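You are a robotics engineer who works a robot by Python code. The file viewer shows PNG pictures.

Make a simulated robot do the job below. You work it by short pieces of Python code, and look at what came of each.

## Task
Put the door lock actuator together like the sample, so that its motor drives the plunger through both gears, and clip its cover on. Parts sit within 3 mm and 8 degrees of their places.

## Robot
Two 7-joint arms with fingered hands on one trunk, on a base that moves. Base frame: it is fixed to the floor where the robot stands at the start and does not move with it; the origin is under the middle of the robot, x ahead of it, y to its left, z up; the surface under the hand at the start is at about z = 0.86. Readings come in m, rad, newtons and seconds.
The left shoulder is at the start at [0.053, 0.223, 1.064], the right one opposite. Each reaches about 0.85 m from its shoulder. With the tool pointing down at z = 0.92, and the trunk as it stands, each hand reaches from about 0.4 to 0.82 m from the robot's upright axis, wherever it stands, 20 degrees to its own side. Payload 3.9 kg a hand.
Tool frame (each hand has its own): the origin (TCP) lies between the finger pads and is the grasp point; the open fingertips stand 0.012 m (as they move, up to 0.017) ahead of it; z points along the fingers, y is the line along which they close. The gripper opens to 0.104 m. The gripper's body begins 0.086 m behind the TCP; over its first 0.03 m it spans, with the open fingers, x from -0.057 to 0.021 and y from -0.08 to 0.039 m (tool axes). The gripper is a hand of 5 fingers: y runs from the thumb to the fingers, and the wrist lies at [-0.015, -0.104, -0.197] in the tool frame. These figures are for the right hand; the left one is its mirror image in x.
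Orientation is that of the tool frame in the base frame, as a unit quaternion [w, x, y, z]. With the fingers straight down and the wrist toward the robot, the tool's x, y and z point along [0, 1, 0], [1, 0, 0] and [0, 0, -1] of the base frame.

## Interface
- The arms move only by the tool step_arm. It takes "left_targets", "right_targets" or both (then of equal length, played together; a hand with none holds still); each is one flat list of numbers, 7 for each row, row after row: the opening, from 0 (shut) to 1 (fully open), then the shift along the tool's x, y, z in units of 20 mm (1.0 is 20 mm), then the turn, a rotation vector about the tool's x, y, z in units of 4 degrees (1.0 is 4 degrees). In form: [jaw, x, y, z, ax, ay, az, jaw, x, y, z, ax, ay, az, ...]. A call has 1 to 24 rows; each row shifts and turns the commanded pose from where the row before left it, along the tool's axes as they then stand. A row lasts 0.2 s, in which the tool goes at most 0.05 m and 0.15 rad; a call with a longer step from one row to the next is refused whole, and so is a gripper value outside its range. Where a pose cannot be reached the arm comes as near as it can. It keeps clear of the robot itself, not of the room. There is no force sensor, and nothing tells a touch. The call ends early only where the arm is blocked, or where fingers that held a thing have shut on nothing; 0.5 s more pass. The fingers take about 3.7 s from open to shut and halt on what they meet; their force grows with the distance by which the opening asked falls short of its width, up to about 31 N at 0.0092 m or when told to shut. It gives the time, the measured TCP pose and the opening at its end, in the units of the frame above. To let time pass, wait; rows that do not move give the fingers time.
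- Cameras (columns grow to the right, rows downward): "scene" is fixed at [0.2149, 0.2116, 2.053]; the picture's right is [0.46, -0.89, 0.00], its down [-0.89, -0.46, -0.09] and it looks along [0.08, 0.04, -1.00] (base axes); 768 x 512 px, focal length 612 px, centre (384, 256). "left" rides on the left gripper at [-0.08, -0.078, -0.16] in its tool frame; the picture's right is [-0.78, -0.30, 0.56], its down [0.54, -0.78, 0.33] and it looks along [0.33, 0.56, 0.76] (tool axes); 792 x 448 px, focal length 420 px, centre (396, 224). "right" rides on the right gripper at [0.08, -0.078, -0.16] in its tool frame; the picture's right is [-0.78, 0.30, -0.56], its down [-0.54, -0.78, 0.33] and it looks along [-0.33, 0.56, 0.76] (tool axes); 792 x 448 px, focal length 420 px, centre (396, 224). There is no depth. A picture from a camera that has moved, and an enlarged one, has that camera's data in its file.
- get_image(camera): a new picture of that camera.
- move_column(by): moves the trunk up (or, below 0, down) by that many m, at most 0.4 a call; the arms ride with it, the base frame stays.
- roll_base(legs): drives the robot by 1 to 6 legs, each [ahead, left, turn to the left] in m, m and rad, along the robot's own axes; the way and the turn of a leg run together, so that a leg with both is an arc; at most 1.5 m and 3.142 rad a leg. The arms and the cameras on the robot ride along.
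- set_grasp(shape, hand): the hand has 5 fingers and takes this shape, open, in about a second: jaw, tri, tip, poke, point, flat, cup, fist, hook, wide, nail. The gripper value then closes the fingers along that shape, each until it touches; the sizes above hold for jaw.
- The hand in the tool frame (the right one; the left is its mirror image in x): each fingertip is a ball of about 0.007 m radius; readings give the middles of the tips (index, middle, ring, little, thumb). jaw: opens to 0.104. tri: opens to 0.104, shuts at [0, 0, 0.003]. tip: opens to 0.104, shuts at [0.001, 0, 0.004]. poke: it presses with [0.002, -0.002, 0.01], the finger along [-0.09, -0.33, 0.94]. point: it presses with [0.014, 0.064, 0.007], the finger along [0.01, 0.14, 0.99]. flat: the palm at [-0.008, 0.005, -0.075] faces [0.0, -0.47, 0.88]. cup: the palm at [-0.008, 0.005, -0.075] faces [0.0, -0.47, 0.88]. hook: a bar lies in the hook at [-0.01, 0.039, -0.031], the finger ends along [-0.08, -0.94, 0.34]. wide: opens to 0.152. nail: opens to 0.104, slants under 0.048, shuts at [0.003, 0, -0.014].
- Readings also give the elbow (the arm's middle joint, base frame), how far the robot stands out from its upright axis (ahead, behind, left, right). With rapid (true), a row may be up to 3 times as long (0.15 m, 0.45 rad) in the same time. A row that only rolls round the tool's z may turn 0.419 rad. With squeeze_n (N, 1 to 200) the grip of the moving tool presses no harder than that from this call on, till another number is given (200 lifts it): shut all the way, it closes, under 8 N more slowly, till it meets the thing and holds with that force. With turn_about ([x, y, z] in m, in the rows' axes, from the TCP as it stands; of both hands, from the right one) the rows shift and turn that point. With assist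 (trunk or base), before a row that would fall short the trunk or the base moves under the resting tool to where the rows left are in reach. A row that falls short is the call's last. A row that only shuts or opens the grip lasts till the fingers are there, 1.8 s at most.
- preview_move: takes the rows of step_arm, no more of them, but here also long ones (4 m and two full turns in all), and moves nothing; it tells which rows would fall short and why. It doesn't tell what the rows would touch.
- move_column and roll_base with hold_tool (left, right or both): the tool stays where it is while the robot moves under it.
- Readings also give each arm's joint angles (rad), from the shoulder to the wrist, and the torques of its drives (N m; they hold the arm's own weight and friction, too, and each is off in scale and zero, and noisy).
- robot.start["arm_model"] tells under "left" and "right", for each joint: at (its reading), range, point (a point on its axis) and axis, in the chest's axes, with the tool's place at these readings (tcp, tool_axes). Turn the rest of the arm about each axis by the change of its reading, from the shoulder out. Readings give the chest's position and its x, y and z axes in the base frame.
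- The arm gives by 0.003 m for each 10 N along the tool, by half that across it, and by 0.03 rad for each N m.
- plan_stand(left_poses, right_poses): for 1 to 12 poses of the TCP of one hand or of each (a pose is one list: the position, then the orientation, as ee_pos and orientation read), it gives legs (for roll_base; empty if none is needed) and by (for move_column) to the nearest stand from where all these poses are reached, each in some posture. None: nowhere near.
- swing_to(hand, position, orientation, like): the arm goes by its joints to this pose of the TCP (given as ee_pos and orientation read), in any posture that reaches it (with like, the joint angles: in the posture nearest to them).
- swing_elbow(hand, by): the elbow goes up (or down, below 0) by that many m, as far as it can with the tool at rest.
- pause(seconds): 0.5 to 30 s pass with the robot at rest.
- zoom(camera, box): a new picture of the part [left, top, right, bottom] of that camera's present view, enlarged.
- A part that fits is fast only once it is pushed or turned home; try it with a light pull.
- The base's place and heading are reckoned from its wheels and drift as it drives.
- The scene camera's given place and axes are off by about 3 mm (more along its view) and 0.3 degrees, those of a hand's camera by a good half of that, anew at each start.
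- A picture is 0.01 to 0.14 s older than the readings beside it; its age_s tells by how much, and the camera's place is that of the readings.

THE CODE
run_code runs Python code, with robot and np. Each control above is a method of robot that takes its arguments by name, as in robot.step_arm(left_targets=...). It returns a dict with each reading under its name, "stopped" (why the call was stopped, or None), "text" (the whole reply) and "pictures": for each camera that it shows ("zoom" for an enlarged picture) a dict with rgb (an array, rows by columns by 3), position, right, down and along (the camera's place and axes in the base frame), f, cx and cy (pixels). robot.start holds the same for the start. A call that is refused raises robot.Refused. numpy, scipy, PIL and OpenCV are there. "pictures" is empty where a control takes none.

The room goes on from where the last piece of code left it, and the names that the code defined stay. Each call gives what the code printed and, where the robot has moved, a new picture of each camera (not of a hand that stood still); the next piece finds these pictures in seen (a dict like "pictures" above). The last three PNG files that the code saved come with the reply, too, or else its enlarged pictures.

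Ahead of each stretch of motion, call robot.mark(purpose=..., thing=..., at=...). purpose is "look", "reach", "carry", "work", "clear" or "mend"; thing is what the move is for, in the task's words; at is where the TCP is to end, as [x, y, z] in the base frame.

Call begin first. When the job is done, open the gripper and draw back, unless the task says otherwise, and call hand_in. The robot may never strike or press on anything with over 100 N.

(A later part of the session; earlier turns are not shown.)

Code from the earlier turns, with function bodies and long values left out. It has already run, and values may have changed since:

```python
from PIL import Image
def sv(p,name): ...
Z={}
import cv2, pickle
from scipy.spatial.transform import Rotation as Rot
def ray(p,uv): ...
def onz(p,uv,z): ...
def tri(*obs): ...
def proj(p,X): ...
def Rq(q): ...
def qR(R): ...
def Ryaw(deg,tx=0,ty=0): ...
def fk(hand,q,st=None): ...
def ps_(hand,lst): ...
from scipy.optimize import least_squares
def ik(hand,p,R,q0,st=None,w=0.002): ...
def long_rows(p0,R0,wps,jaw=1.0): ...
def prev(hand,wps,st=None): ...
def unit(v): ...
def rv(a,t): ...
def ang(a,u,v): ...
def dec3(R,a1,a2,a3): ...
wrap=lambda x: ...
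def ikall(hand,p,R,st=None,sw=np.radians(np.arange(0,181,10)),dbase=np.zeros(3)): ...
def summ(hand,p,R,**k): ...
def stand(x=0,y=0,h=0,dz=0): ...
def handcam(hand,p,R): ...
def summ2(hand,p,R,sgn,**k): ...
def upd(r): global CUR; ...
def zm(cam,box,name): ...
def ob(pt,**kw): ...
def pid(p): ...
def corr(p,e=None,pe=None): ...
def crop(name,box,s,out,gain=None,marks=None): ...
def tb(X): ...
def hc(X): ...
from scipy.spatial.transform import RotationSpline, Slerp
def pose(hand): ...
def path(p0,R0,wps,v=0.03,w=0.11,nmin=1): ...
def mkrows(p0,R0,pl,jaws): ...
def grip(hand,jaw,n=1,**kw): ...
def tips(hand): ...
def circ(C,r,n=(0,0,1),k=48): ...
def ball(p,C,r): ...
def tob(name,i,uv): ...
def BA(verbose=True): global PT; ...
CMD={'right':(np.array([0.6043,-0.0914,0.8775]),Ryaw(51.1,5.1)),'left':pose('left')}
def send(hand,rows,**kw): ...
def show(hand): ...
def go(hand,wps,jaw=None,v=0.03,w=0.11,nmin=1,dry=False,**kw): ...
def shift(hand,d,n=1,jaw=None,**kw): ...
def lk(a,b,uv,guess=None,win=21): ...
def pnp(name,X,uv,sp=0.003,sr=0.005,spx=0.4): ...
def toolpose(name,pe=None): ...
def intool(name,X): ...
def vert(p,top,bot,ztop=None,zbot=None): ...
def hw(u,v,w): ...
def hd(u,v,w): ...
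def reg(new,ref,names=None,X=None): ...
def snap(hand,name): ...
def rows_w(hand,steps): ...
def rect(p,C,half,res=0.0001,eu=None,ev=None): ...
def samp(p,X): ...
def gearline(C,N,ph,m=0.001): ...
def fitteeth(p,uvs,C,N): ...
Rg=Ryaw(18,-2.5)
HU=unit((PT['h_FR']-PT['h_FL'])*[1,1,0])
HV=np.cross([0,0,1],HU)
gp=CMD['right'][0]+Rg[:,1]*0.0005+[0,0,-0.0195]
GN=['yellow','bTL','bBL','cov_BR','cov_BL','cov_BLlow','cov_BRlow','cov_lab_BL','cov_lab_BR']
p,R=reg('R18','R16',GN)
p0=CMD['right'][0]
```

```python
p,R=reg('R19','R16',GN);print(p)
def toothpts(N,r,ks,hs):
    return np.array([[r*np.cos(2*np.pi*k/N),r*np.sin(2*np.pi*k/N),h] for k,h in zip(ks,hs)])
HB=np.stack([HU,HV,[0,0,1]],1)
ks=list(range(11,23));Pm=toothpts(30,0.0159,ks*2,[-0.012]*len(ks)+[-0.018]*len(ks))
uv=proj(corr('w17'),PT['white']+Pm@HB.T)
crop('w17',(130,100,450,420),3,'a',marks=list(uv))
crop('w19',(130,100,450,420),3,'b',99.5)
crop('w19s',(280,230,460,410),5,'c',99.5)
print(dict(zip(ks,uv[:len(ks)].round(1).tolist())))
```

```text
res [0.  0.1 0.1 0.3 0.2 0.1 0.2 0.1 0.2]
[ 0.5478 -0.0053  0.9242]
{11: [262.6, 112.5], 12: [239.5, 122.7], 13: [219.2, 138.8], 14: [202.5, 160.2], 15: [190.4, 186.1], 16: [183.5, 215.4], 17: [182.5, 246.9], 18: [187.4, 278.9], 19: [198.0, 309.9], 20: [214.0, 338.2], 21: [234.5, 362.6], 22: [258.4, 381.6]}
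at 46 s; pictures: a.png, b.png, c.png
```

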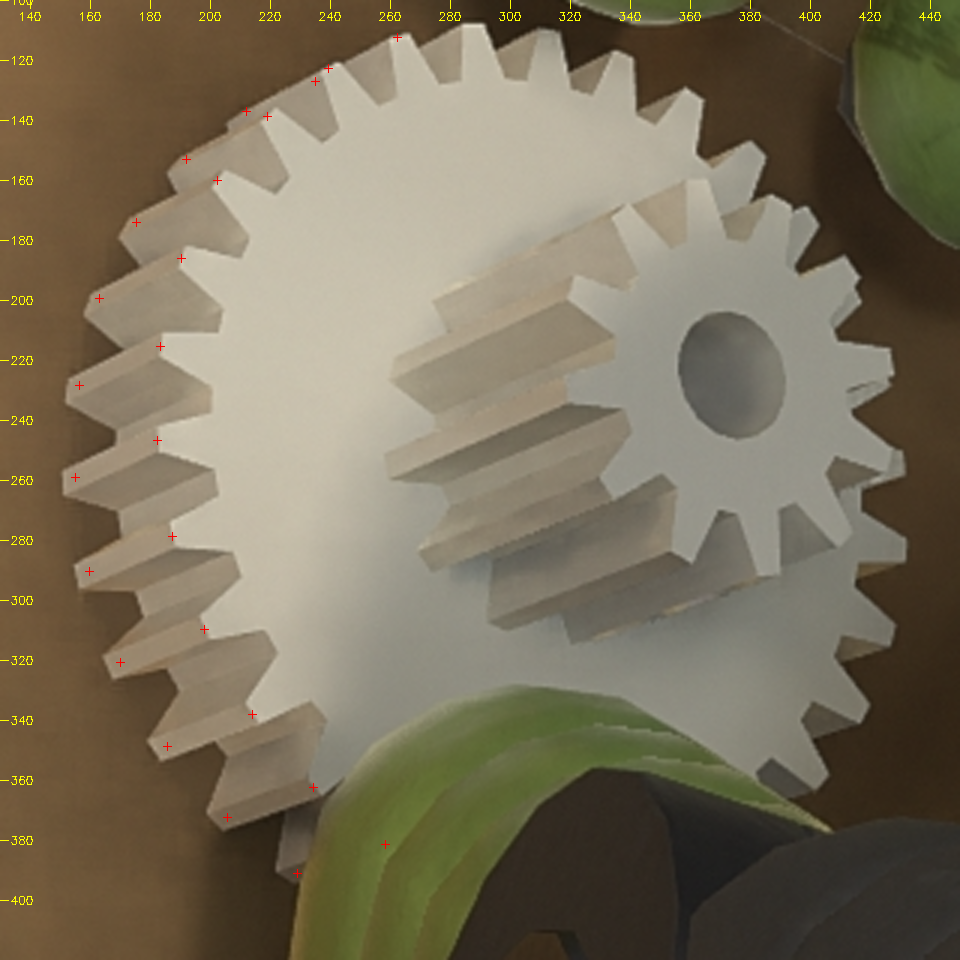

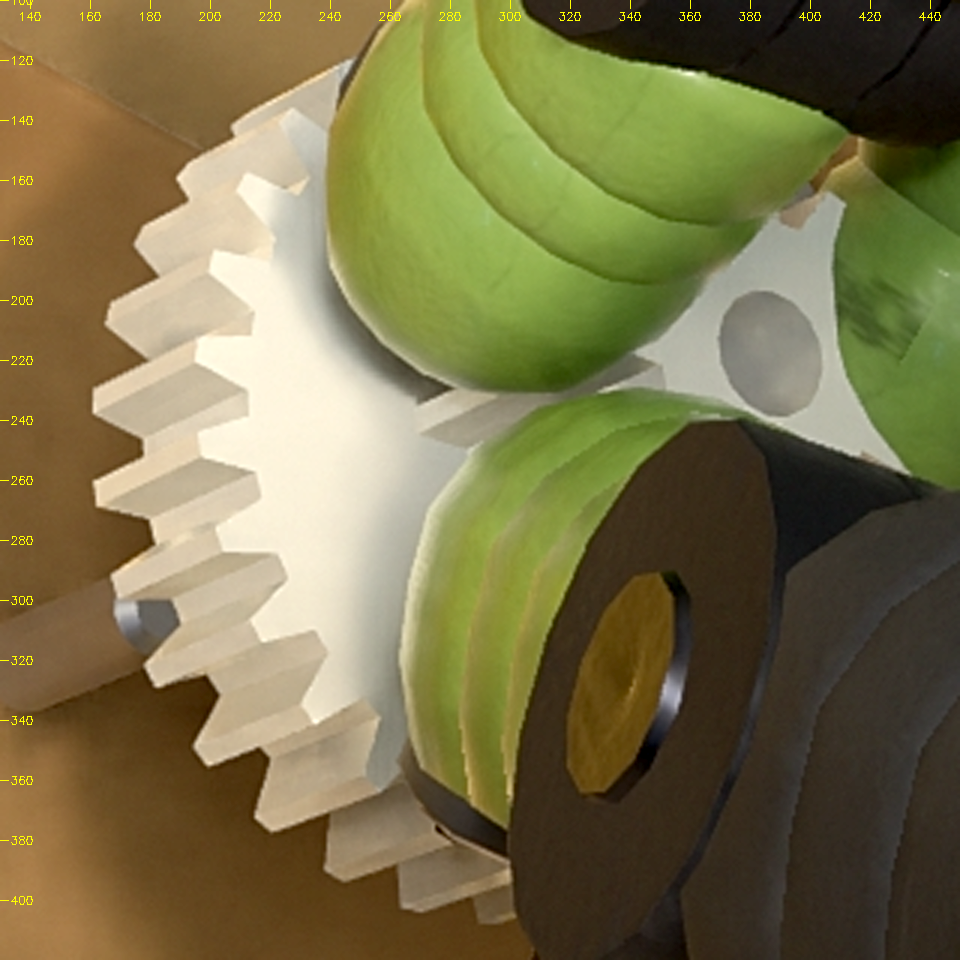

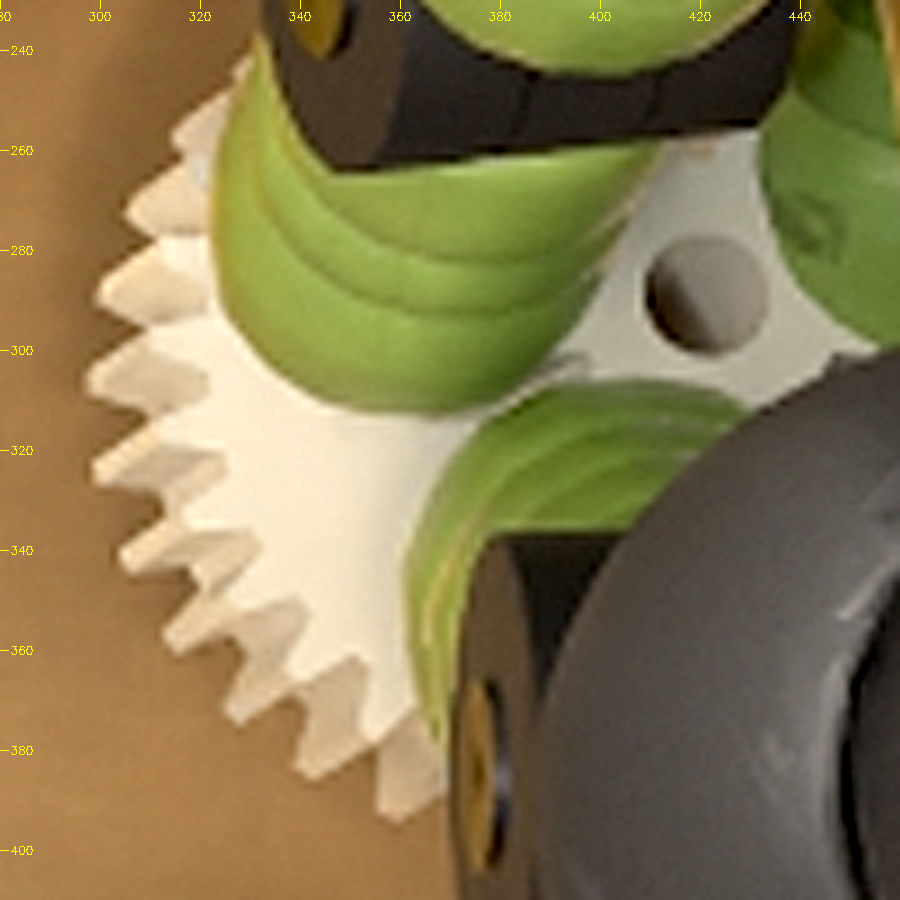

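```python
def fitgear(views,C0,R0,iters=2):
    def f(x):
        R=Rot.from_rotvec(x[3:]*0.01).as_matrix()@R0;C=C0+x[:3]*1e-3
        return np.r_[np.concatenate([(proj(p,C+Pm@R.T)-uv).ravel()/s for p,Pm,uv,s in views]),x[:3]/3,x[3:]/10]
    s=least_squares(f,np.zeros(6),loss='soft_l1');print('rms',np.sqrt((s.fun[:-6]**2).mean()),'sd',np.sqrt(np.diag(np.linalg.inv(s.jac.T@s.jac))).round(2))
    return C0+s.x[:3]*1e-3,Rot.from_rotvec(s.x[3:]*0.01).as_matrix()@R0
top=[(284,114),(242,181),(211,260),(196,346),(199,439),(219,533),(256,628),(309,715),(374,785)]
bot=[(183,172),(140,236),(108,313),(94,401),(95,493),(115,588),(151,677),(202,757),(264,825),(334,877)]
Pw=np.vstack([toothpts(30,.0159,range(13,22),[-.012]*9),toothpts(30,.0159,range(13,23),[-.019]*10),[[0,0,0]]*3,toothpts(12,.0069,[7],[-.012])])
uw=np.array(top+bot+[(770,353)]*3+[(417,418)])/3+[130,100]
C,G=fitgear([(corr('w19'),Pw,uw,0.7)],PT['white']+[0,0,0.035],HB);print(C,np.degrees(Rot.from_matrix(HB.T@G).as_rotvec()))
us=np.array([(127,210),(98,290),(86,380),(94,472),(122,562),(169,643),(233,718),(306,774),(388,816),(707,295),(707,295)])/5+[280,230]
allb=toothpts(30,.0159,range(30),[-.019]*30);pb=proj(corr('w19s'),C+allb@G.T);kk=[int(np.argmin(np.linalg.norm(pb-u,axis=1))) for u in us[:9]];print(kk,(pb[kk]-us[:9]).mean(0))
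Ps=np.vstack([allb[kk],[[0,0,0]]*2])
C,G=fitgear([(corr('w19'),Pw,uw,0.7),(corr('w19s'),Ps,us,0.7)],C,G);print(C,np.degrees(Rot.from_matrix(HB.T@G).as_rotvec()))
p,R=toolpose('w19');Ct=R.T@(C-p);Gt=R.T@G;print(Ct)
```

```text
rms 3.097210267968734 sd [0.21 0.1  0.33 0.45 0.54 0.41]
[ 0.5494 -0.0051  0.9244] [-2.8477  1.4041  2.6326]
[13, 14, 15, 16, 17, 18, 19, 20, 21] [-0.397   0.5829]
rms 2.5738159678845136 sd [0.11 0.06 0.17 0.39 0.48 0.37]
[ 0.5496 -0.0052  0.9241] [-2.7038  1.5705  2.8175]
[-0.0004  0.0017  0.0002]
at 46 s; pictures: none, as the robot has not moved
```

```python
Pw=np.vstack([toothpts(30,.0159,range(14,23),[-.012]*9),toothpts(30,.0159,range(14,24),[-.019]*10),[[0,0,0]]*3,toothpts(12,.0069,[7],[-.012])])
Ps=np.vstack([allb[[k+1 for k in kk]],[[0,0,0]]*2])
zax=np.array([0,0,1.])
C,G=fitgear([(corr('w19'),Pw,uw,0.7),(corr('w19s'),Ps,us,0.7)],C,G@rv(zax,np.radians(-12)));print(C,np.degrees(Rot.from_matrix(HB.T@G).as_rotvec()))
p,R=toolpose('w19');Ct=R.T@(C-p);Gt=R.T@G;print(Ct)
Rerr=R@CMD['right'][1].T
for ph in (-6,6):
    Rw=Rerr.T@HB@rv(zax,np.radians(ph))@Gt.T;print(ph,np.degrees(np.arctan2(Rw[1,1],Rw[0,1])),Rw[:,2])
Rw=Rerr.T@HB@rv(zax,np.radians(-6))@Gt.T
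tp=PT['pinW']+[0,0,0.019+0.006]-Rerr@Rw@Ct;print(tp)
p0=CMD['right'][0]
wps=[((p0+tp)/2+[0,0,0.012],Slerp([0,1],Rot.from_matrix([Rg,Rw]))(0.6).as_matrix()),(tp,Rw)]
go('right',wps,dry=True)
go('right',wps,v=0.025)
snap('right','R20')
zm('right',[305,250,481,350],'w20')
zm('scene',[550,232,622,280],'w20s');
```

```text
rms 0.7505761847553215 sd [0.11 0.06 0.17 0.39 0.48 0.37]
[ 0.5496 -0.0052  0.9241] [-2.8364  1.2539 -9.1895]
[-0.0004  0.0017  0.0001]
-6 21.27518506464487 [ 0.0947  0.0116 -0.9955]
6 33.27772191506778 [ 0.091   0.0309 -0.9954]
[ 0.4602 -0.1043  0.9227]
6 rows; every row is in reach
right fingertips at the last pose, as now bent (base frame): [[0.461, -0.094, 0.919], [0.472, -0.109, 0.92], [0.46, -0.129, 0.987], [0.462, -0.141, 0.994], [0.453, -0.106, 0.919]]
t 48.1 right [ 0.4594 -0.105   0.9233] cmd [ 0.4602 -0.1043  0.9227] err mm [-0.8 -0.7  0.6] rot mrad [4. 1. 0.] w 0.0 
 q [2.431, 0.714, -2.204, 2.26, 1.114, -0.867, 1.375] elbow [0.2561, -0.425, 1.2246] 
 tq [11.04, -2.77, 6.65, -3.4, -0.7, 0.22, -0.2] 
 tips [[0.0096, 0.0045, 0.004], [-0.008, 0.0069, 0.0041], [-0.0254, -0.0042, -0.0652], [-0.0374, -0.0053, -0.0711], [-0.0002, -0.0082, 0.0035]] chest [0.0155, -0.0, 1.0693]
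at 48 s; pictures: scene, right, w20.png, w20s.png
```

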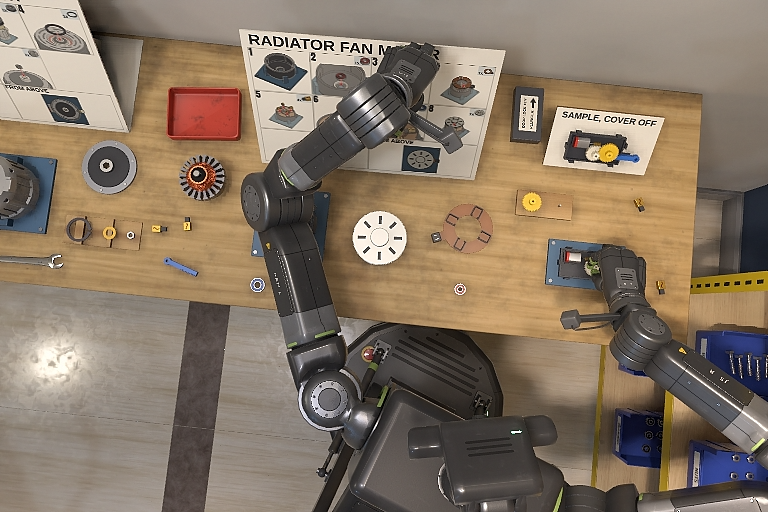

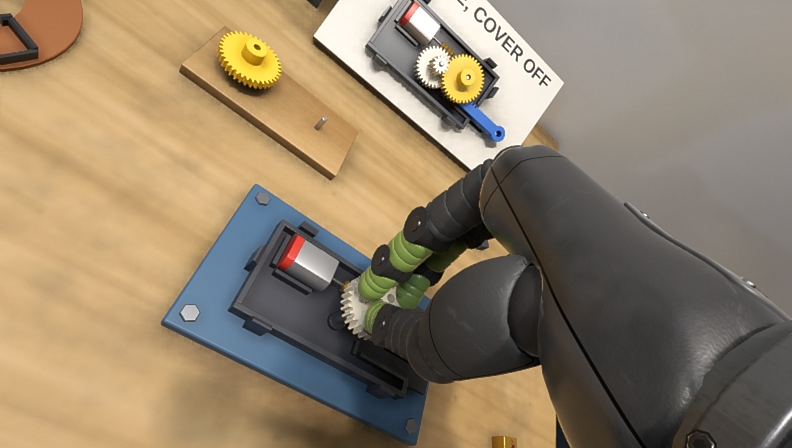

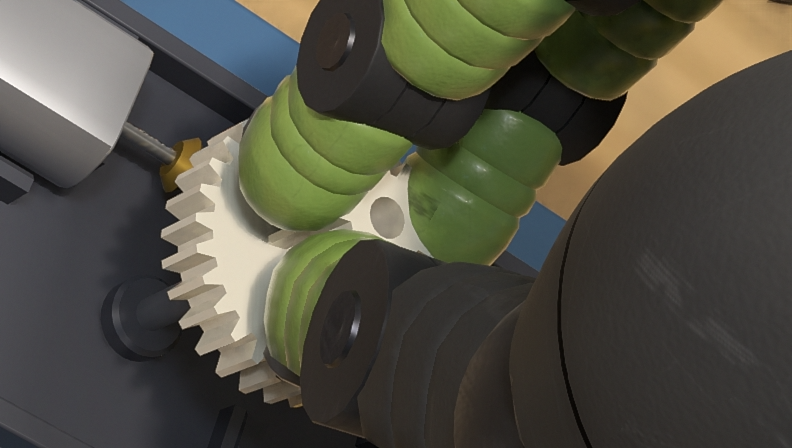

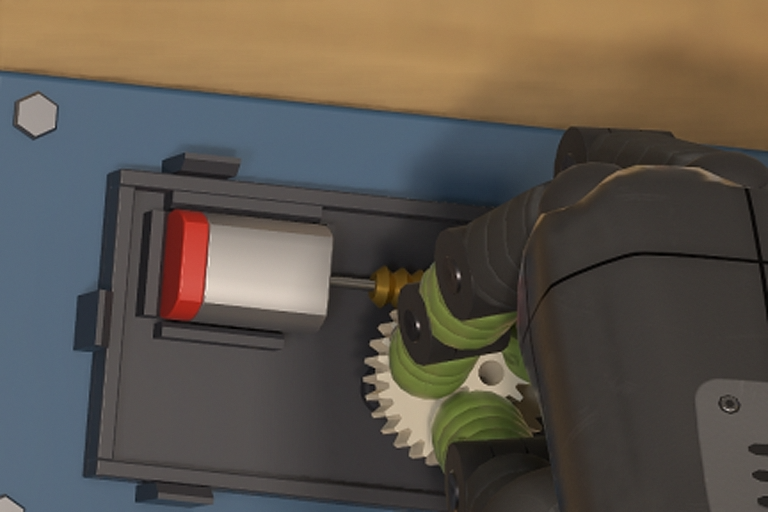

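```python
def zmark(cam,box,name,names,gain=97):
    zm(cam,box,name);p=corr(name);uv={n:proj(p,PT[n]) for n in names};uv={n:u for n,u in uv.items() if 0<u[0]<792 and 0<u[1]<448}
    crop(name,(0,0,792,448),1.5,name,gain,marks=list(uv.values()));print(name,{n:(u*1.5).round().tolist() for n,u in uv.items()})
zmark('right',[205,180,381,280],'h20a',PT)
zmark('right',[165,260,376,380],'h20b',PT,80)
zmark('right',[290,345,466,445],'h20c',PT,60)
```

```text
h20a {'boltFL': [406.0, 133.0], 'h_FL': [541.0, 274.0], 'h_clA': [687.0, 282.0], 'h_clB': [788.0, 349.0], 'h_clC': [783.0, 359.0], 'h_clD': [682.0, 292.0], 'h_faA': [616.0, 386.0], 'h_faB': [882.0, 556.0], 'h_frA': [886.0, 582.0], 'h_frB': [901.0, 588.0], 'h_rrA': [570.0, 382.0], 'h_rrB': [594.0, 393.0]}
h20b {'h_faB': [960.0, 15.0], 'h_frA': [964.0, 37.0], 'h_frB': [976.0, 42.0], 'h_frC': [929.0, 157.0], 'h_frD': [917.0, 151.0], 'pinW': [1099.0, 296.0]}
h20c {'boltNR': [825.0, 560.0], 'h_NR': [782.0, 371.0], 'h_tgF': [947.0, 199.0], 'h_tgN': [917.0, 346.0]}
at 48 s; pictures: h20a.png, h20b.png, h20c.png
```

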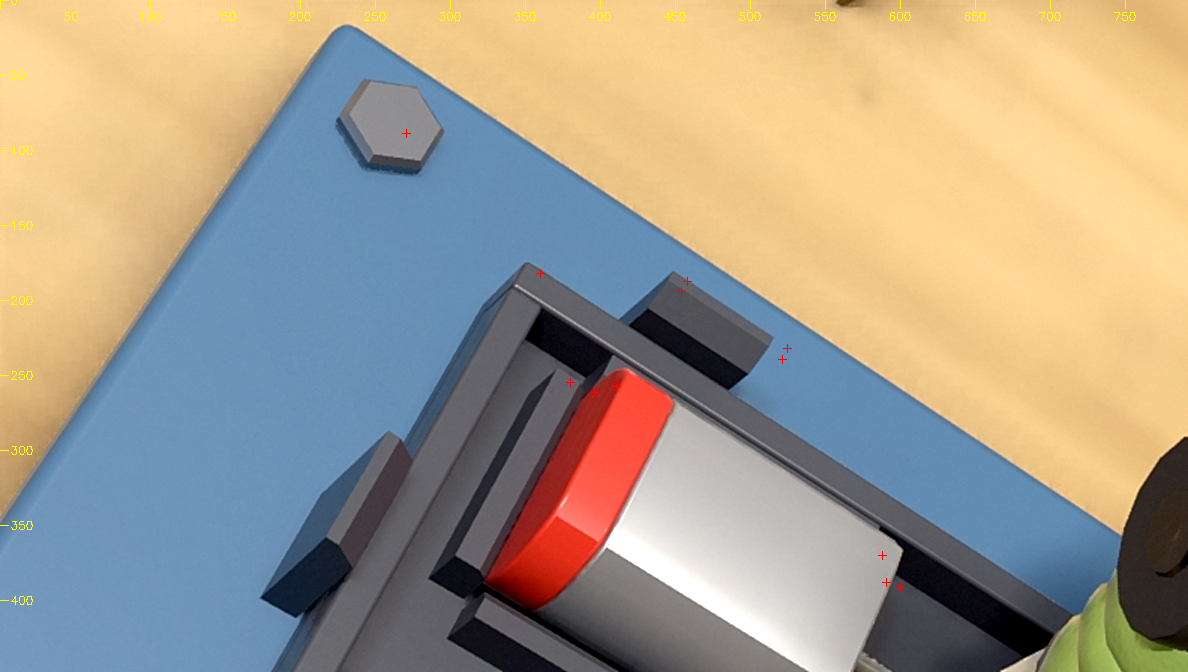

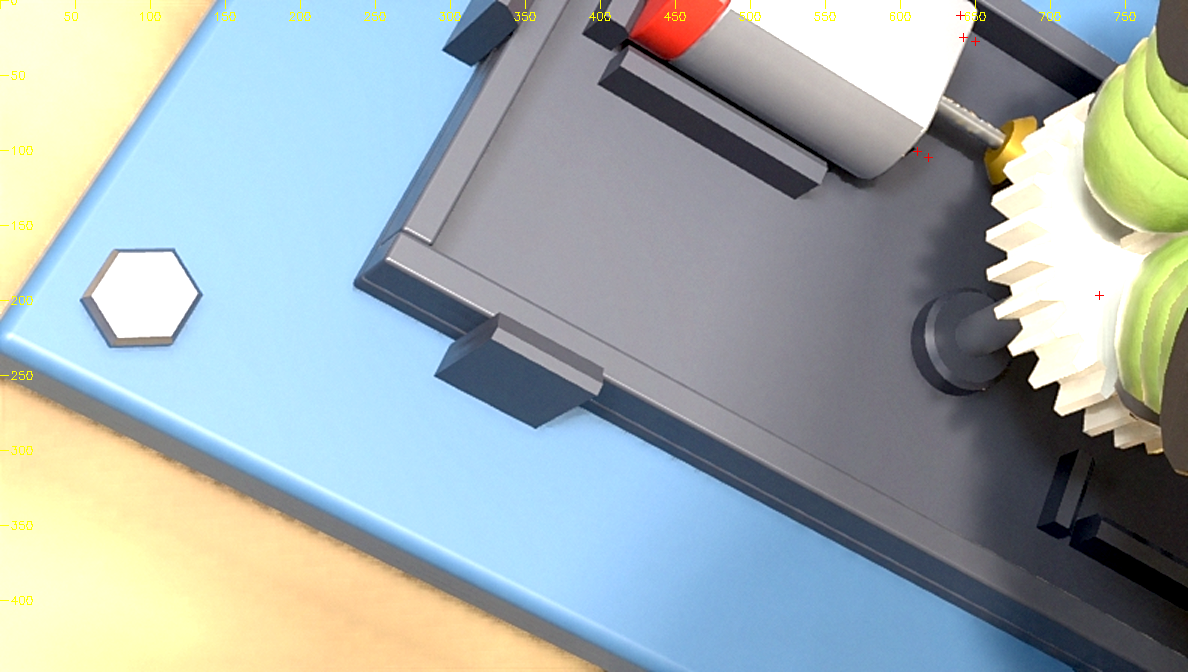

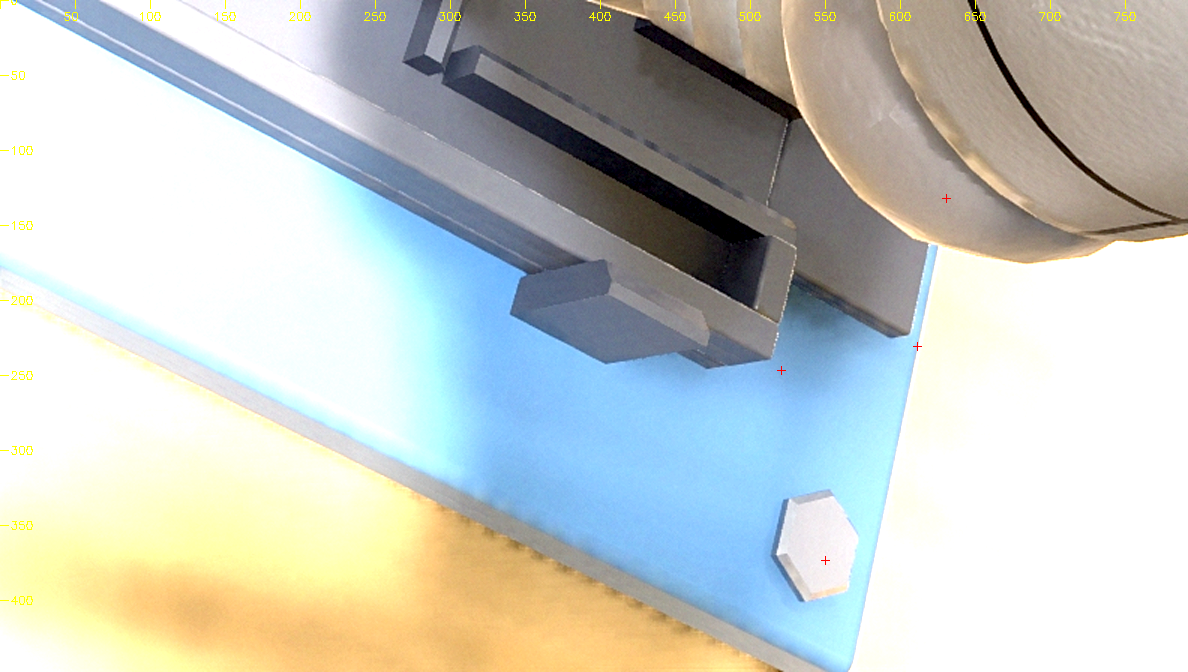

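```python
def ob15(name,**kw):
    for n,uv in kw.items(): ob(n,**{name:np.array(uv)/1.5})
ob15('h20a',boltFL=(394,119),h_FL=(527,262),h_clA=(673,271),h_clB=(773,338),h_clC=(768,347),h_clD=(667,281),h_rrA=(556,370))
ob15('h20b',boltNL=(146,293),h_NL=(386,260));ob('boltNL',hs=(79.5,397.5));ob('h_NL',hs=(154.5,364.5))
ob15('h20c',boltNR=(821,544),h_NR=(773,358),h_tgN=(909,334))
ob('yellow',R20=(257.3,47));ob('s_white',R20=(441,65));ob('s_yellow',R20=(468.3,76.3));ob('s_eye',R20=(499,133))
BA(['pinW','pinY','h_FL','h_NR','h_NL','h_FR','s_white','s_yellow','s_eye'])
HU=unit((PT['h_FR']-PT['h_FL']+PT['h_NR']-PT['h_NL'])*[1,1,0]);HV=np.cross([0,0,1],HU);HO=(PT['h_FL']+PT['h_NR']+PT['h_FR']+PT['h_NL'])/4;HB=np.stack([HU,HV,[0,0,1]],1)
def gearstate(name,L,pin):
    p,R=toolpose(name);C=p+R@Ct;G=R@Gt
    print('bottom-pin',((C-L*G[:,2]-PT[pin])@HB*1000).round(2),'top-pin',((C-PT[pin])@HB*1000).round(2),'rot',np.degrees(Rot.from_matrix(HB.T@G).as_rotvec()).round(1));return C,G
C,G=gearstate('w20',0.019,'pinW')
print('scene check',((onz(corr('w20s'),(491,373),C[2])-PT['pinW'])@HB*1000).round(2))
print(hc(PT['pinW']),hc(PT['pinY']))
M=corr('w20')
crop('w20',(70,200,300,400),4,'a',70,marks=[proj(M,circ(PT['pinW']-[0,0,0.0215],0.002)),proj(M,circ(PT['pinW']-[0,0,0.0215],0.0042)),proj(M,circ(PT['pinW']-[0,0,0.0252],0.005))])
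zm('right',[355,0,540,150],'s20');
```

```text
rms 0.5934330931912831 big [('w1', 'bBR', array([ 3.3, -0.1]))] tips [-0.6 -2.7 -0.6 -2.1  0.4 -1.3]
{'scene': array([ 0.001 , -0.0008, -0.0017, -0.0003,  0.0013,  0.0073]), 'left': array([ 0.0001, -0.0016,  0.0007,  0.0004,  0.001 , -0.0015]), 'right': array([-0.0002, -0.0009, -0.0034, -0.0003, -0.0004, -0.0013])}
{('left', 0.0): array([ 0. , -0.1,  0.1,  0.2,  0.4, -0.6]), ('right', 0.0): array([ 0.1,  0.2, -0.5, -1.6, -0.9, -1.6]), ('right', 7.7): array([-0.5, -0.1,  0.6, -1.8, -0.4,  0.5]), ('right', 11.0): array([-0.3, -0.5, -0.4,  1.1, -1.3,  0.6]), ('right', 12.3): array([ 0.2, -0.3,  0.2,  0.4,  0.5,  1.5]), ('right', 14.1): array([-0. ,  0.9,  0.5, -0.4,  2.7,  0.7]), ('right', 15.4): array([-0. ,  2. ,  0.8,  1.4,  4.5,  1.3]), ('right', 19.0): array([-0.2,  0.6, -0. , -0.8,  1.1,  1. ]), ('right', 27.4): array([-0.2,  0.7, -0.2, -1.5, -0.4, -0.9]), ('right', 28.4): array([ 0.5,  0.4,  1.2, -0.3,  0.2, -0.1]), ('right', 29.4): array([ 0.3,  0.4,  1.6,  0.2,  0.2, -0.4]), ('right', 30.0): array([ 0. , -0.2,  1.6,  0.3, -0. , -0.6]), ('right', 30.9): array([ 0.6,  0.5,  0.4, -0. ,  0. , -0.3]), ('right', 32.2): array([ 0.7,  0.4,  0.3, -0.1, -0.1, -0.5]), ('right', 34.9): array([-0.8, -0.7,  1. ,  0.3,  0.1,  0.1]), ('right', 41.4): array([ 0.3,  0.4,  0.1, -0.9,  1. , -1.8]), ('right', 42.7): array([ 0.6,  0.8, -0.5,  0.2, -0.3,  1. ]), ('right', 44.4): array([ 0.7,  1.3,  1.9, -0. ,  0.7,  1.2]), ('right', 46.3): array([ 1.5,  1.5, -0.7, -0.3,  1. ,  0.1]), ('right', 48.1): array([ 0.4,  0.7, -0.1,  0.4,  2.1,  1. ])}
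pinW [ 0.462  -0.1037  0.8981]
pinY [ 0.4756 -0.1234  0.8979]
h_FL [ 0.4752 -0.0423  0.8791]
h_NR [ 0.4609 -0.1608  0.8791]
h_NL [ 0.4225 -0.062   0.881 ]
h_FR [ 0.5127 -0.1409  0.8787]
s_white [ 0.6539 -0.018   0.9167]
s_yellow [ 0.6645 -0.0387  0.9233]
s_eye [ 0.6875 -0.0914  0.9039]
bottom-pin [ 1.41 -1.46  6.51] top-pin [ 1.53 -1.54 25.51] rot [ 0.2  0.4 -6.2]
scene check [ 1.65 -0.24 25.51]
[ 0.  -6.2 18.6] [23.2 -0.6 18.4]
at 48 s; pictures: a.png, s20.png
```

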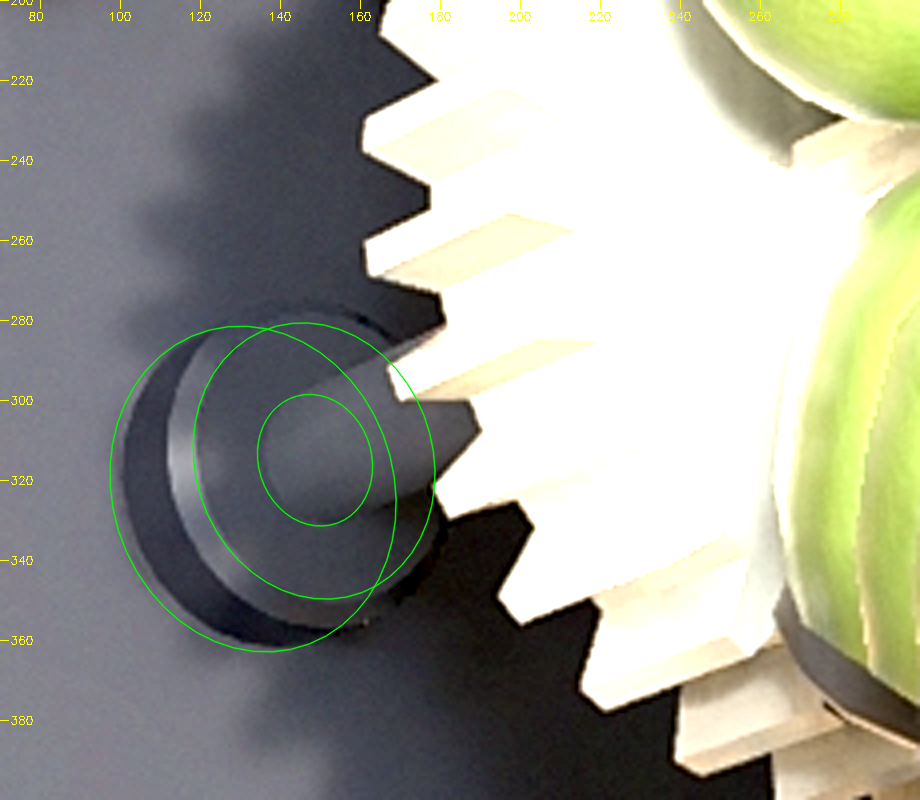

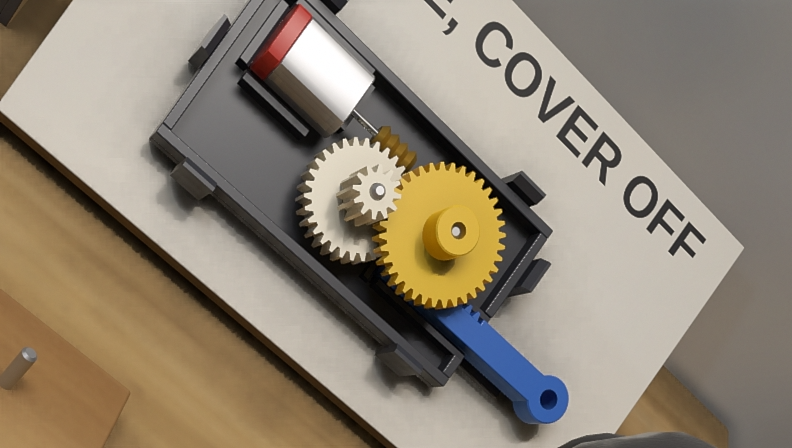

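```python
def sethousing():
    global HU,HV,HO,HB
    z=np.mean([PT[n][2] for n in ('h_FL','h_NR','h_FR')]);PT['h_NL']=onz(corr('h20b'),np.array((386,260))/1.5,z)
    HU=unit((PT['h_FR']-PT['h_FL']+PT['h_NR']-PT['h_NL'])*[1,1,0]);HV=np.cross([0,0,1],HU);HO=(PT['h_FL']+PT['h_NR']+PT['h_FR']+PT['h_NL'])/4;HB=np.stack([HU,HV,[0,0,1]],1)
sethousing();print(HO,np.degrees(np.arctan2(HU[1],HU[0])))
C,G=fitgear([(corr('w20'),Pw,uw,0.7)],C,G);print(((C-PT['pinW'])@HB*1000).round(2))
S=corr('w20s')
crop('w20s',(350,295,530,475),5,'c',99.5,marks=list(proj(S,C+allb@G.T))+[proj(S,C)])
print((proj(S,C+allb[13:24]@G.T)-[350,295])*5,(proj(S,C)-[350,295])*5)
crop('w20s',(0,80,360,360),3,'a',99.5,marks=[proj(S,PT[n]) for n in PT if n[:2] in('h_','bo')])
```

```text
[ 0.468  -0.1015  0.879 ] -69.16565397013272
rms 0.7551320774855463 sd [0.23 0.09 0.33 0.44 0.55 0.41]
[ 1.01 -0.42 26.38]
[[139.144  158.2142]
 [ 93.8228 239.2511]
 [ 66.6359 328.423 ]
 [ 58.783  421.841 ]
 [ 70.6209 515.425 ]
 [101.6459 605.0821]
 [150.5131 686.8856]
 [215.0933 757.2484]
 [292.5652 813.0813]
 [379.5381 851.931 ]
 [472.2013 872.0891]] [695.662  389.3377]
at 48 s; pictures: c.png, a.png
```

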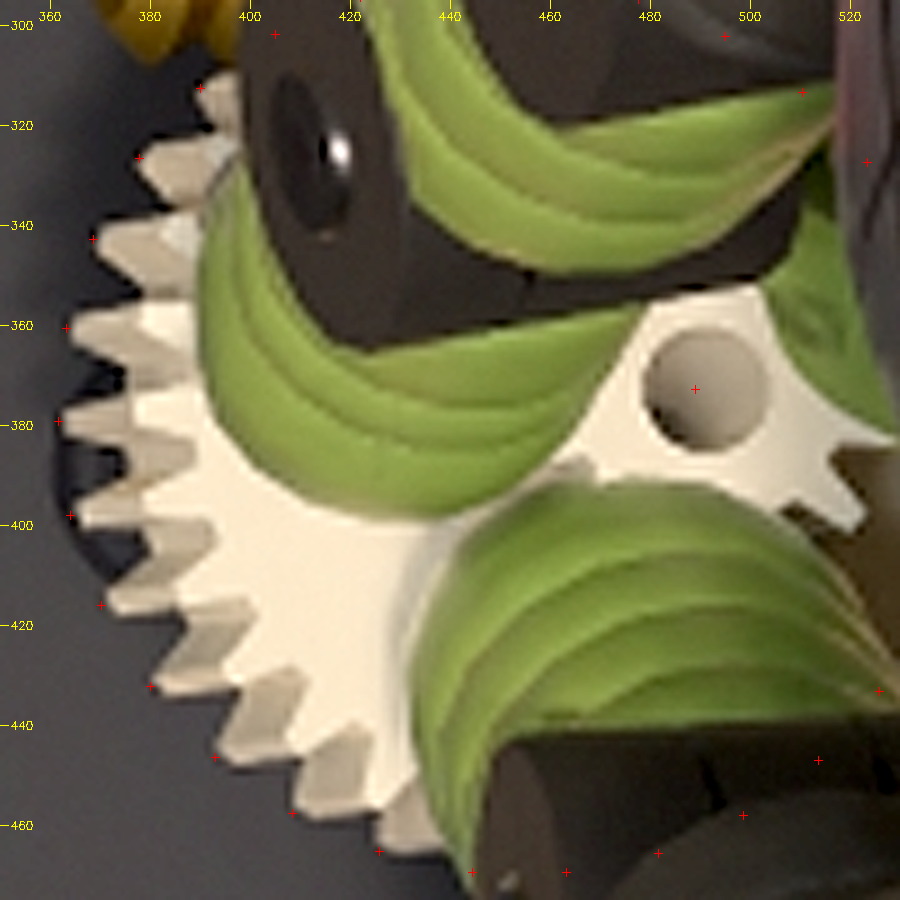

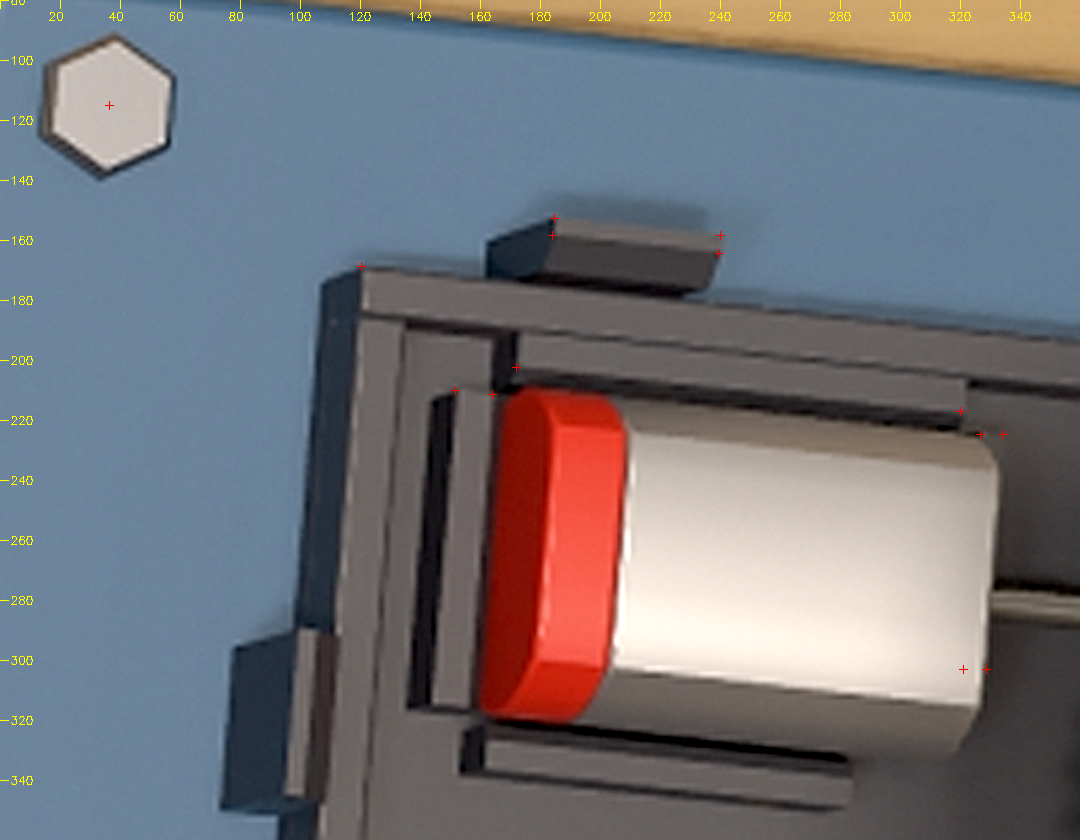

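```python
us2=np.array([(141,158),(96,240),(70,328),(62,422),(74,516),(106,605),(155,687),(220,757),(297,812),(706,390),(706,390)])/5+[350,295]
Ps2=np.vstack([allb[13:22],[[0,0,0]]*2])
C,G=fitgear([(corr('w20'),Pw,uw,0.7),(S,Ps2,us2,0.7)],C,G)
p,R=toolpose('w20');Ct=R.T@(C-p);Gt=R.T@G
C,G=gearstate('w20',0.019,'pinW')
e=(C-0.019*G[:,2]-PT['pinW'])
HN2=['boltFL','h_FL','h_clA','h_clB','boltNL','h_NL','boltNR','h_NR','bTL','bBL','bBR','yellow']
shift('right',-e+[0,0,0.0017],3)
def chk(name,L=0.019,pin='pinW',ref='R20'):
    snap('right',name);reg(name,ref,HN2);return gearstate(name,L,pin)
C,G=chk('R21')
```

```text
rms 0.8588418581664383 sd [0.09 0.06 0.12 0.38 0.47 0.36]
bottom-pin [ 1.06 -0.35  7.32] top-pin [ 1.06 -0.4  26.32] rot [ 0.1  0.  -6.3]
t 49.1 right [ 0.4595 -0.1037  0.9179] cmd [ 0.4601 -0.1032  0.9171] err mm [-0.6 -0.5  0.8] rot mrad [2. 1. 1.] w 0.0012 
 q [2.412, 0.707, -2.204, 2.262, 1.087, -0.869, 1.395] elbow [0.26, -0.4232, 1.2193] 
 tq [11.87, -2.9, 6.77, -2.85, -0.77, 0.19, -0.1] 
 tips [[0.0096, 0.0045, 0.004], [-0.008, 0.0069, 0.0041], [-0.0254, -0.0042, -0.0652], [-0.0374, -0.0053, -0.0711], [0.0003, -0.0077, 0.0019]] chest [0.0154, 0.0001, 1.0692]
res [0.1 0.1 0.3 0.1 0.2 0.1 0.7 0.5 0.3 0.2 0.  0. ]
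bottom-pin [0.19 1.29 0.16] top-pin [ 0.13  1.31 19.16] rot [-0.1 -0.2 -6.2]
at 49 s; pictures: scene, right
```

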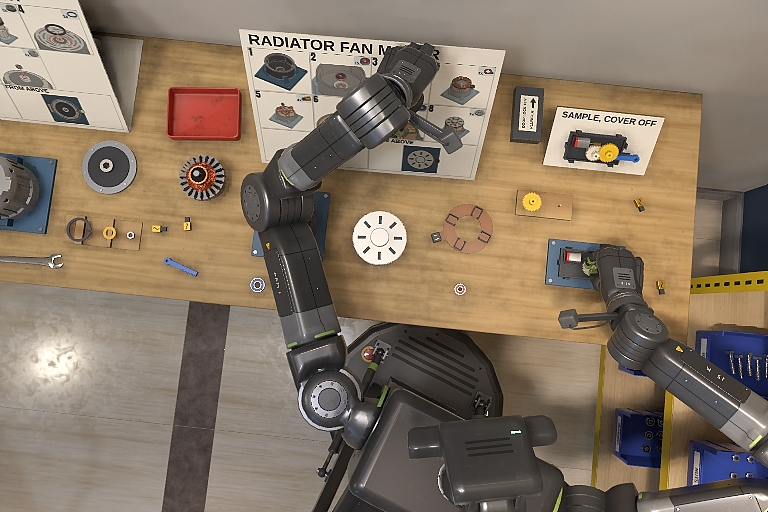

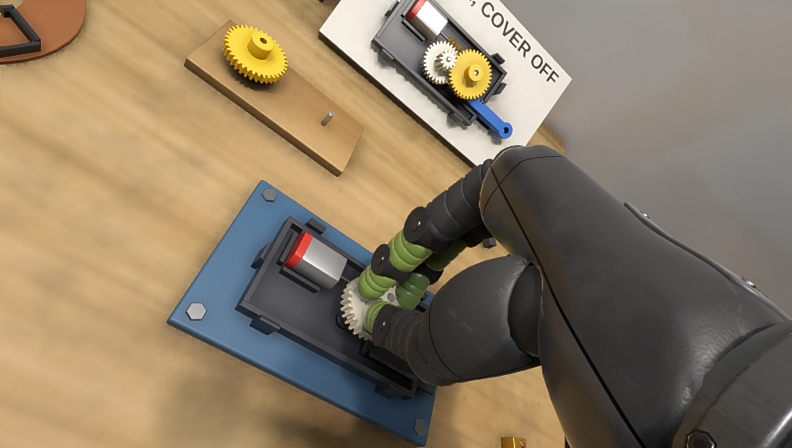

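```python
def gfit(tag,L=0.019,pin='pinW'):
    zm('right',[305,250,481,350],'w'+tag);zm('scene',[550,232,622,280],'w'+tag+'s')
    p,R=toolpose('w'+tag);C=p+R@Ct;G=R@Gt;S=corr('w'+tag+'s')
    a=lk('w20','w'+tag,uw,None,15);b=lk('w20s','w'+tag+'s',us2,proj(S,C+Ps2@G.T),15)
    print('in-hand px',np.median(a-uw,0).round(1),'scene-pred px',np.median(b-proj(S,C+Ps2@G.T),0).round(1))
    C,G=fitgear([(corr('w'+tag),Pw,a,0.7),(S,Ps2,b,0.7)],C,G)
    print('FIT bottom-pin',((C-L*G[:,2]-PT[pin])@HB*1000).round(2),'rot',np.degrees(Rot.from_matrix(HB.T@G).as_rotvec()).round(1));return C,G
C,G=gfit('21')
C,G=chk('R21b')
```

```text
in-hand px [-0.3  1.1] scene-pred px [-2.5  8.2]
rms 30.778526514677722 sd [0.1  0.07 0.13 0.5  0.54 0.42]
FIT bottom-pin [-0.36 -0.19  0.96] rot [-1.3 -0.7 -5.9]
res [0.1 0.2 0.3 0.1 0.2 0.1 0.7 0.4 0.3 0.2 0.  0. ]
bottom-pin [0.18 1.27 0.21] top-pin [ 0.12  1.3  19.21] rot [-0.1 -0.2 -6.2]
at 49 s; pictures: w21.png, w21s.png
```

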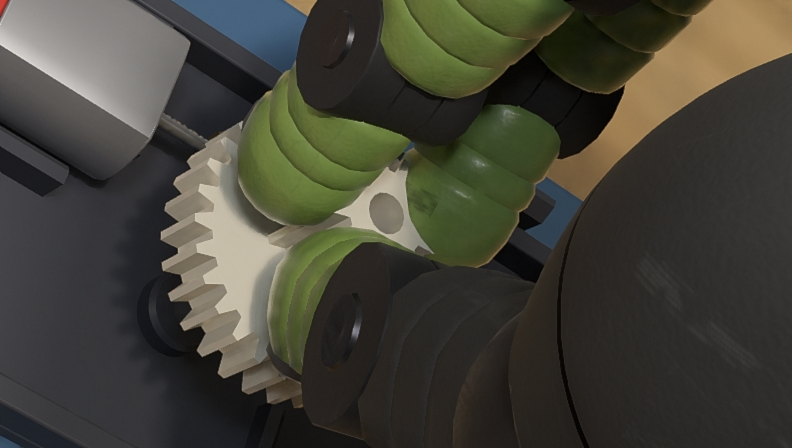

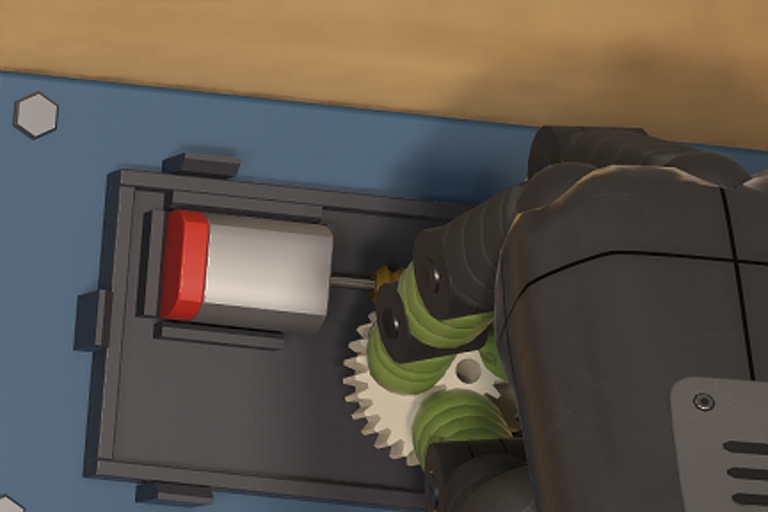

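```python
hp=[(699,440),(540,268),(643,214),(750,283),(521,272),(497,160),(770,370)]
ref=lk('R20','R20',hp)
for n in ['S0right','R1','R2','R3','R4','R5','R6','R9','R10','R12','R13','R16','R17','R18','R19','R21','R21b']:
    print(n,(lk('R20',n,hp,None,15)-ref).round(1).tolist())
def blend(a,b,out):
    A=cv2.cvtColor(Z[a]['rgb'],cv2.COLOR_RGB2GRAY).astype(float);B=cv2.cvtColor(Z[b]['rgb'],cv2.COLOR_RGB2GRAY).astype(float);B*=A.mean()/B.mean()
    im=np.clip(np.dstack([A,B,B])*1.3,0,255).astype(np.uint8);Image.fromarray(cv2.resize(im,None,fx=1.5,fy=1.5,interpolation=cv2.INTER_CUBIC)).save(out+'.png')
blend('w20','w21','a');blend('w20s','w21s','b')
print({k:v for k,v in Z['w20'].items() if k not in('rgb','st')},{k:v for k,v in Z['w21'].items() if k not in('rgb','st')})
```

```text
S0right [[-19.4, 41.8], [-0.3, -0.5], [0.4, 0.5], [35.6, 21.6], [-2.6, 2.1], [-42.8, 6.7], [-38.3, 27.1]]
R1 [[0.2, -0.0], [-0.1, -0.2], [140.7, 96.4], [37.9, 24.0], [-9.7, 25.9], [23.0, -13.3], [56.5, -29.7]]
R2 [[0.2, 0.1], [-0.0, -0.0], [140.6, 96.1], [38.0, 23.9], [-12.1, 25.5], [1.6, -7.6], [53.5, -29.7]]
R3 [[0.1, 0.2], [-4.2, 17.5], [140.8, 96.3], [38.1, 24.1], [-11.6, 23.2], [-61.5, 14.9], [50.1, -29.0]]
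R4 [[0.1, 0.1], [0.1, 0.1], [141.2, 96.6], [37.8, 23.8], [-2.0, 0.7], [38.3, -12.1], [57.7, -36.6]]
R5 [[0.1, 0.1], [0.0, 0.0], [140.7, 96.2], [38.0, 24.0], [0.6, 0.2], [20.1, -13.5], [53.1, -29.6]]
R6 [[0.1, 0.2], [-3.9, 18.1], [141.0, 96.4], [38.0, 23.9], [-12.8, 26.6], [-55.9, 15.3], [55.6, -32.5]]
R9 [[0.0, 0.5], [1.9, 41.4], [-76.6, -45.1], [-14.6, 38.4], [-67.8, 117.3], [37.7, -12.4], [-723.2, 365.7]]
R10 [[0.1, 0.7], [1.8, 38.8], [-70.2, -37.9], [11.5, 27.2], [-63.4, 114.8], [42.4, -13.1], [-732.4, 369.1]]
R12 [[0.1, 0.7], [2.0, 38.3], [-69.2, -38.2], [11.7, 27.7], [-66.4, 118.6], [43.2, -13.2], [-684.8, 294.9]]
R13 [[0.1, 0.8], [1.8, 38.3], [-69.7, -37.9], [12.2, 27.9], [-64.5, 115.9], [43.1, -13.2], [-683.2, 326.6]]
R16 [[0.0, 0.2], [-0.0, -0.1], [52.4, 33.4], [29.5, 19.2], [-17.4, 51.6], [-4.6, -4.7], [54.9, -25.9]]
R17 [[-0.0, 0.1], [-0.0, -0.1], [47.3, 30.5], [0.5, 0.4], [-18.0, 49.2], [-40.2, -53.9], [71.6, -38.9]]
R18 [[-0.0, 0.1], [0.1, 0.0], [47.3, 30.5], [0.5, 0.4], [-13.6, 25.8], [-39.9, -52.5], [73.1, -39.5]]
R19 [[-0.0, 0.2], [0.1, 0.1], [52.9, 33.7], [30.5, 20.0], [-7.2, 12.1], [-25.4, 8.7], [63.4, -28.3]]
R21 [[0.0, 0.0], [0.1, 0.2], [0.0, -0.0], [0.0, -0.0], [-0.6, 0.2], [0.0, 0.0], [8.5, 5.1]]
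R21b [[0.0, 0.0], [0.1, 0.1], [0.0, 0.0], [0.0, -0.0], [-0.5, 0.2], [0.0, 0.0], [3.4, 2.1]]
{'position': array([ 0.3442, -0.0598,  1.0733]), 'right': array([ 0.5032, -0.6234,  0.5985]), 'down': array([-0.4968, -0.7754, -0.3899]), 'along': array([ 0.7071, -0.1012, -0.6998]), 'f': 1882.4, 'cx': 409.4, 'cy': -116.5, 'age_s': 0.03, 'cam': 'right'} {'position': array([ 0.3433, -0.0585,  1.0687]), 'right': array([ 0.5031, -0.6245,  0.5973]), 'down': array([-0.4985, -0.7743, -0.3896]), 'along': array([ 0.706 , -0.1018, -0.7009]), 'f': 1882.4, 'cx': 409.4, 'cy': -116.5, 'age_s': 0.029, 'cam': 'right'}
at 49 s; pictures: a.png, b.png
```

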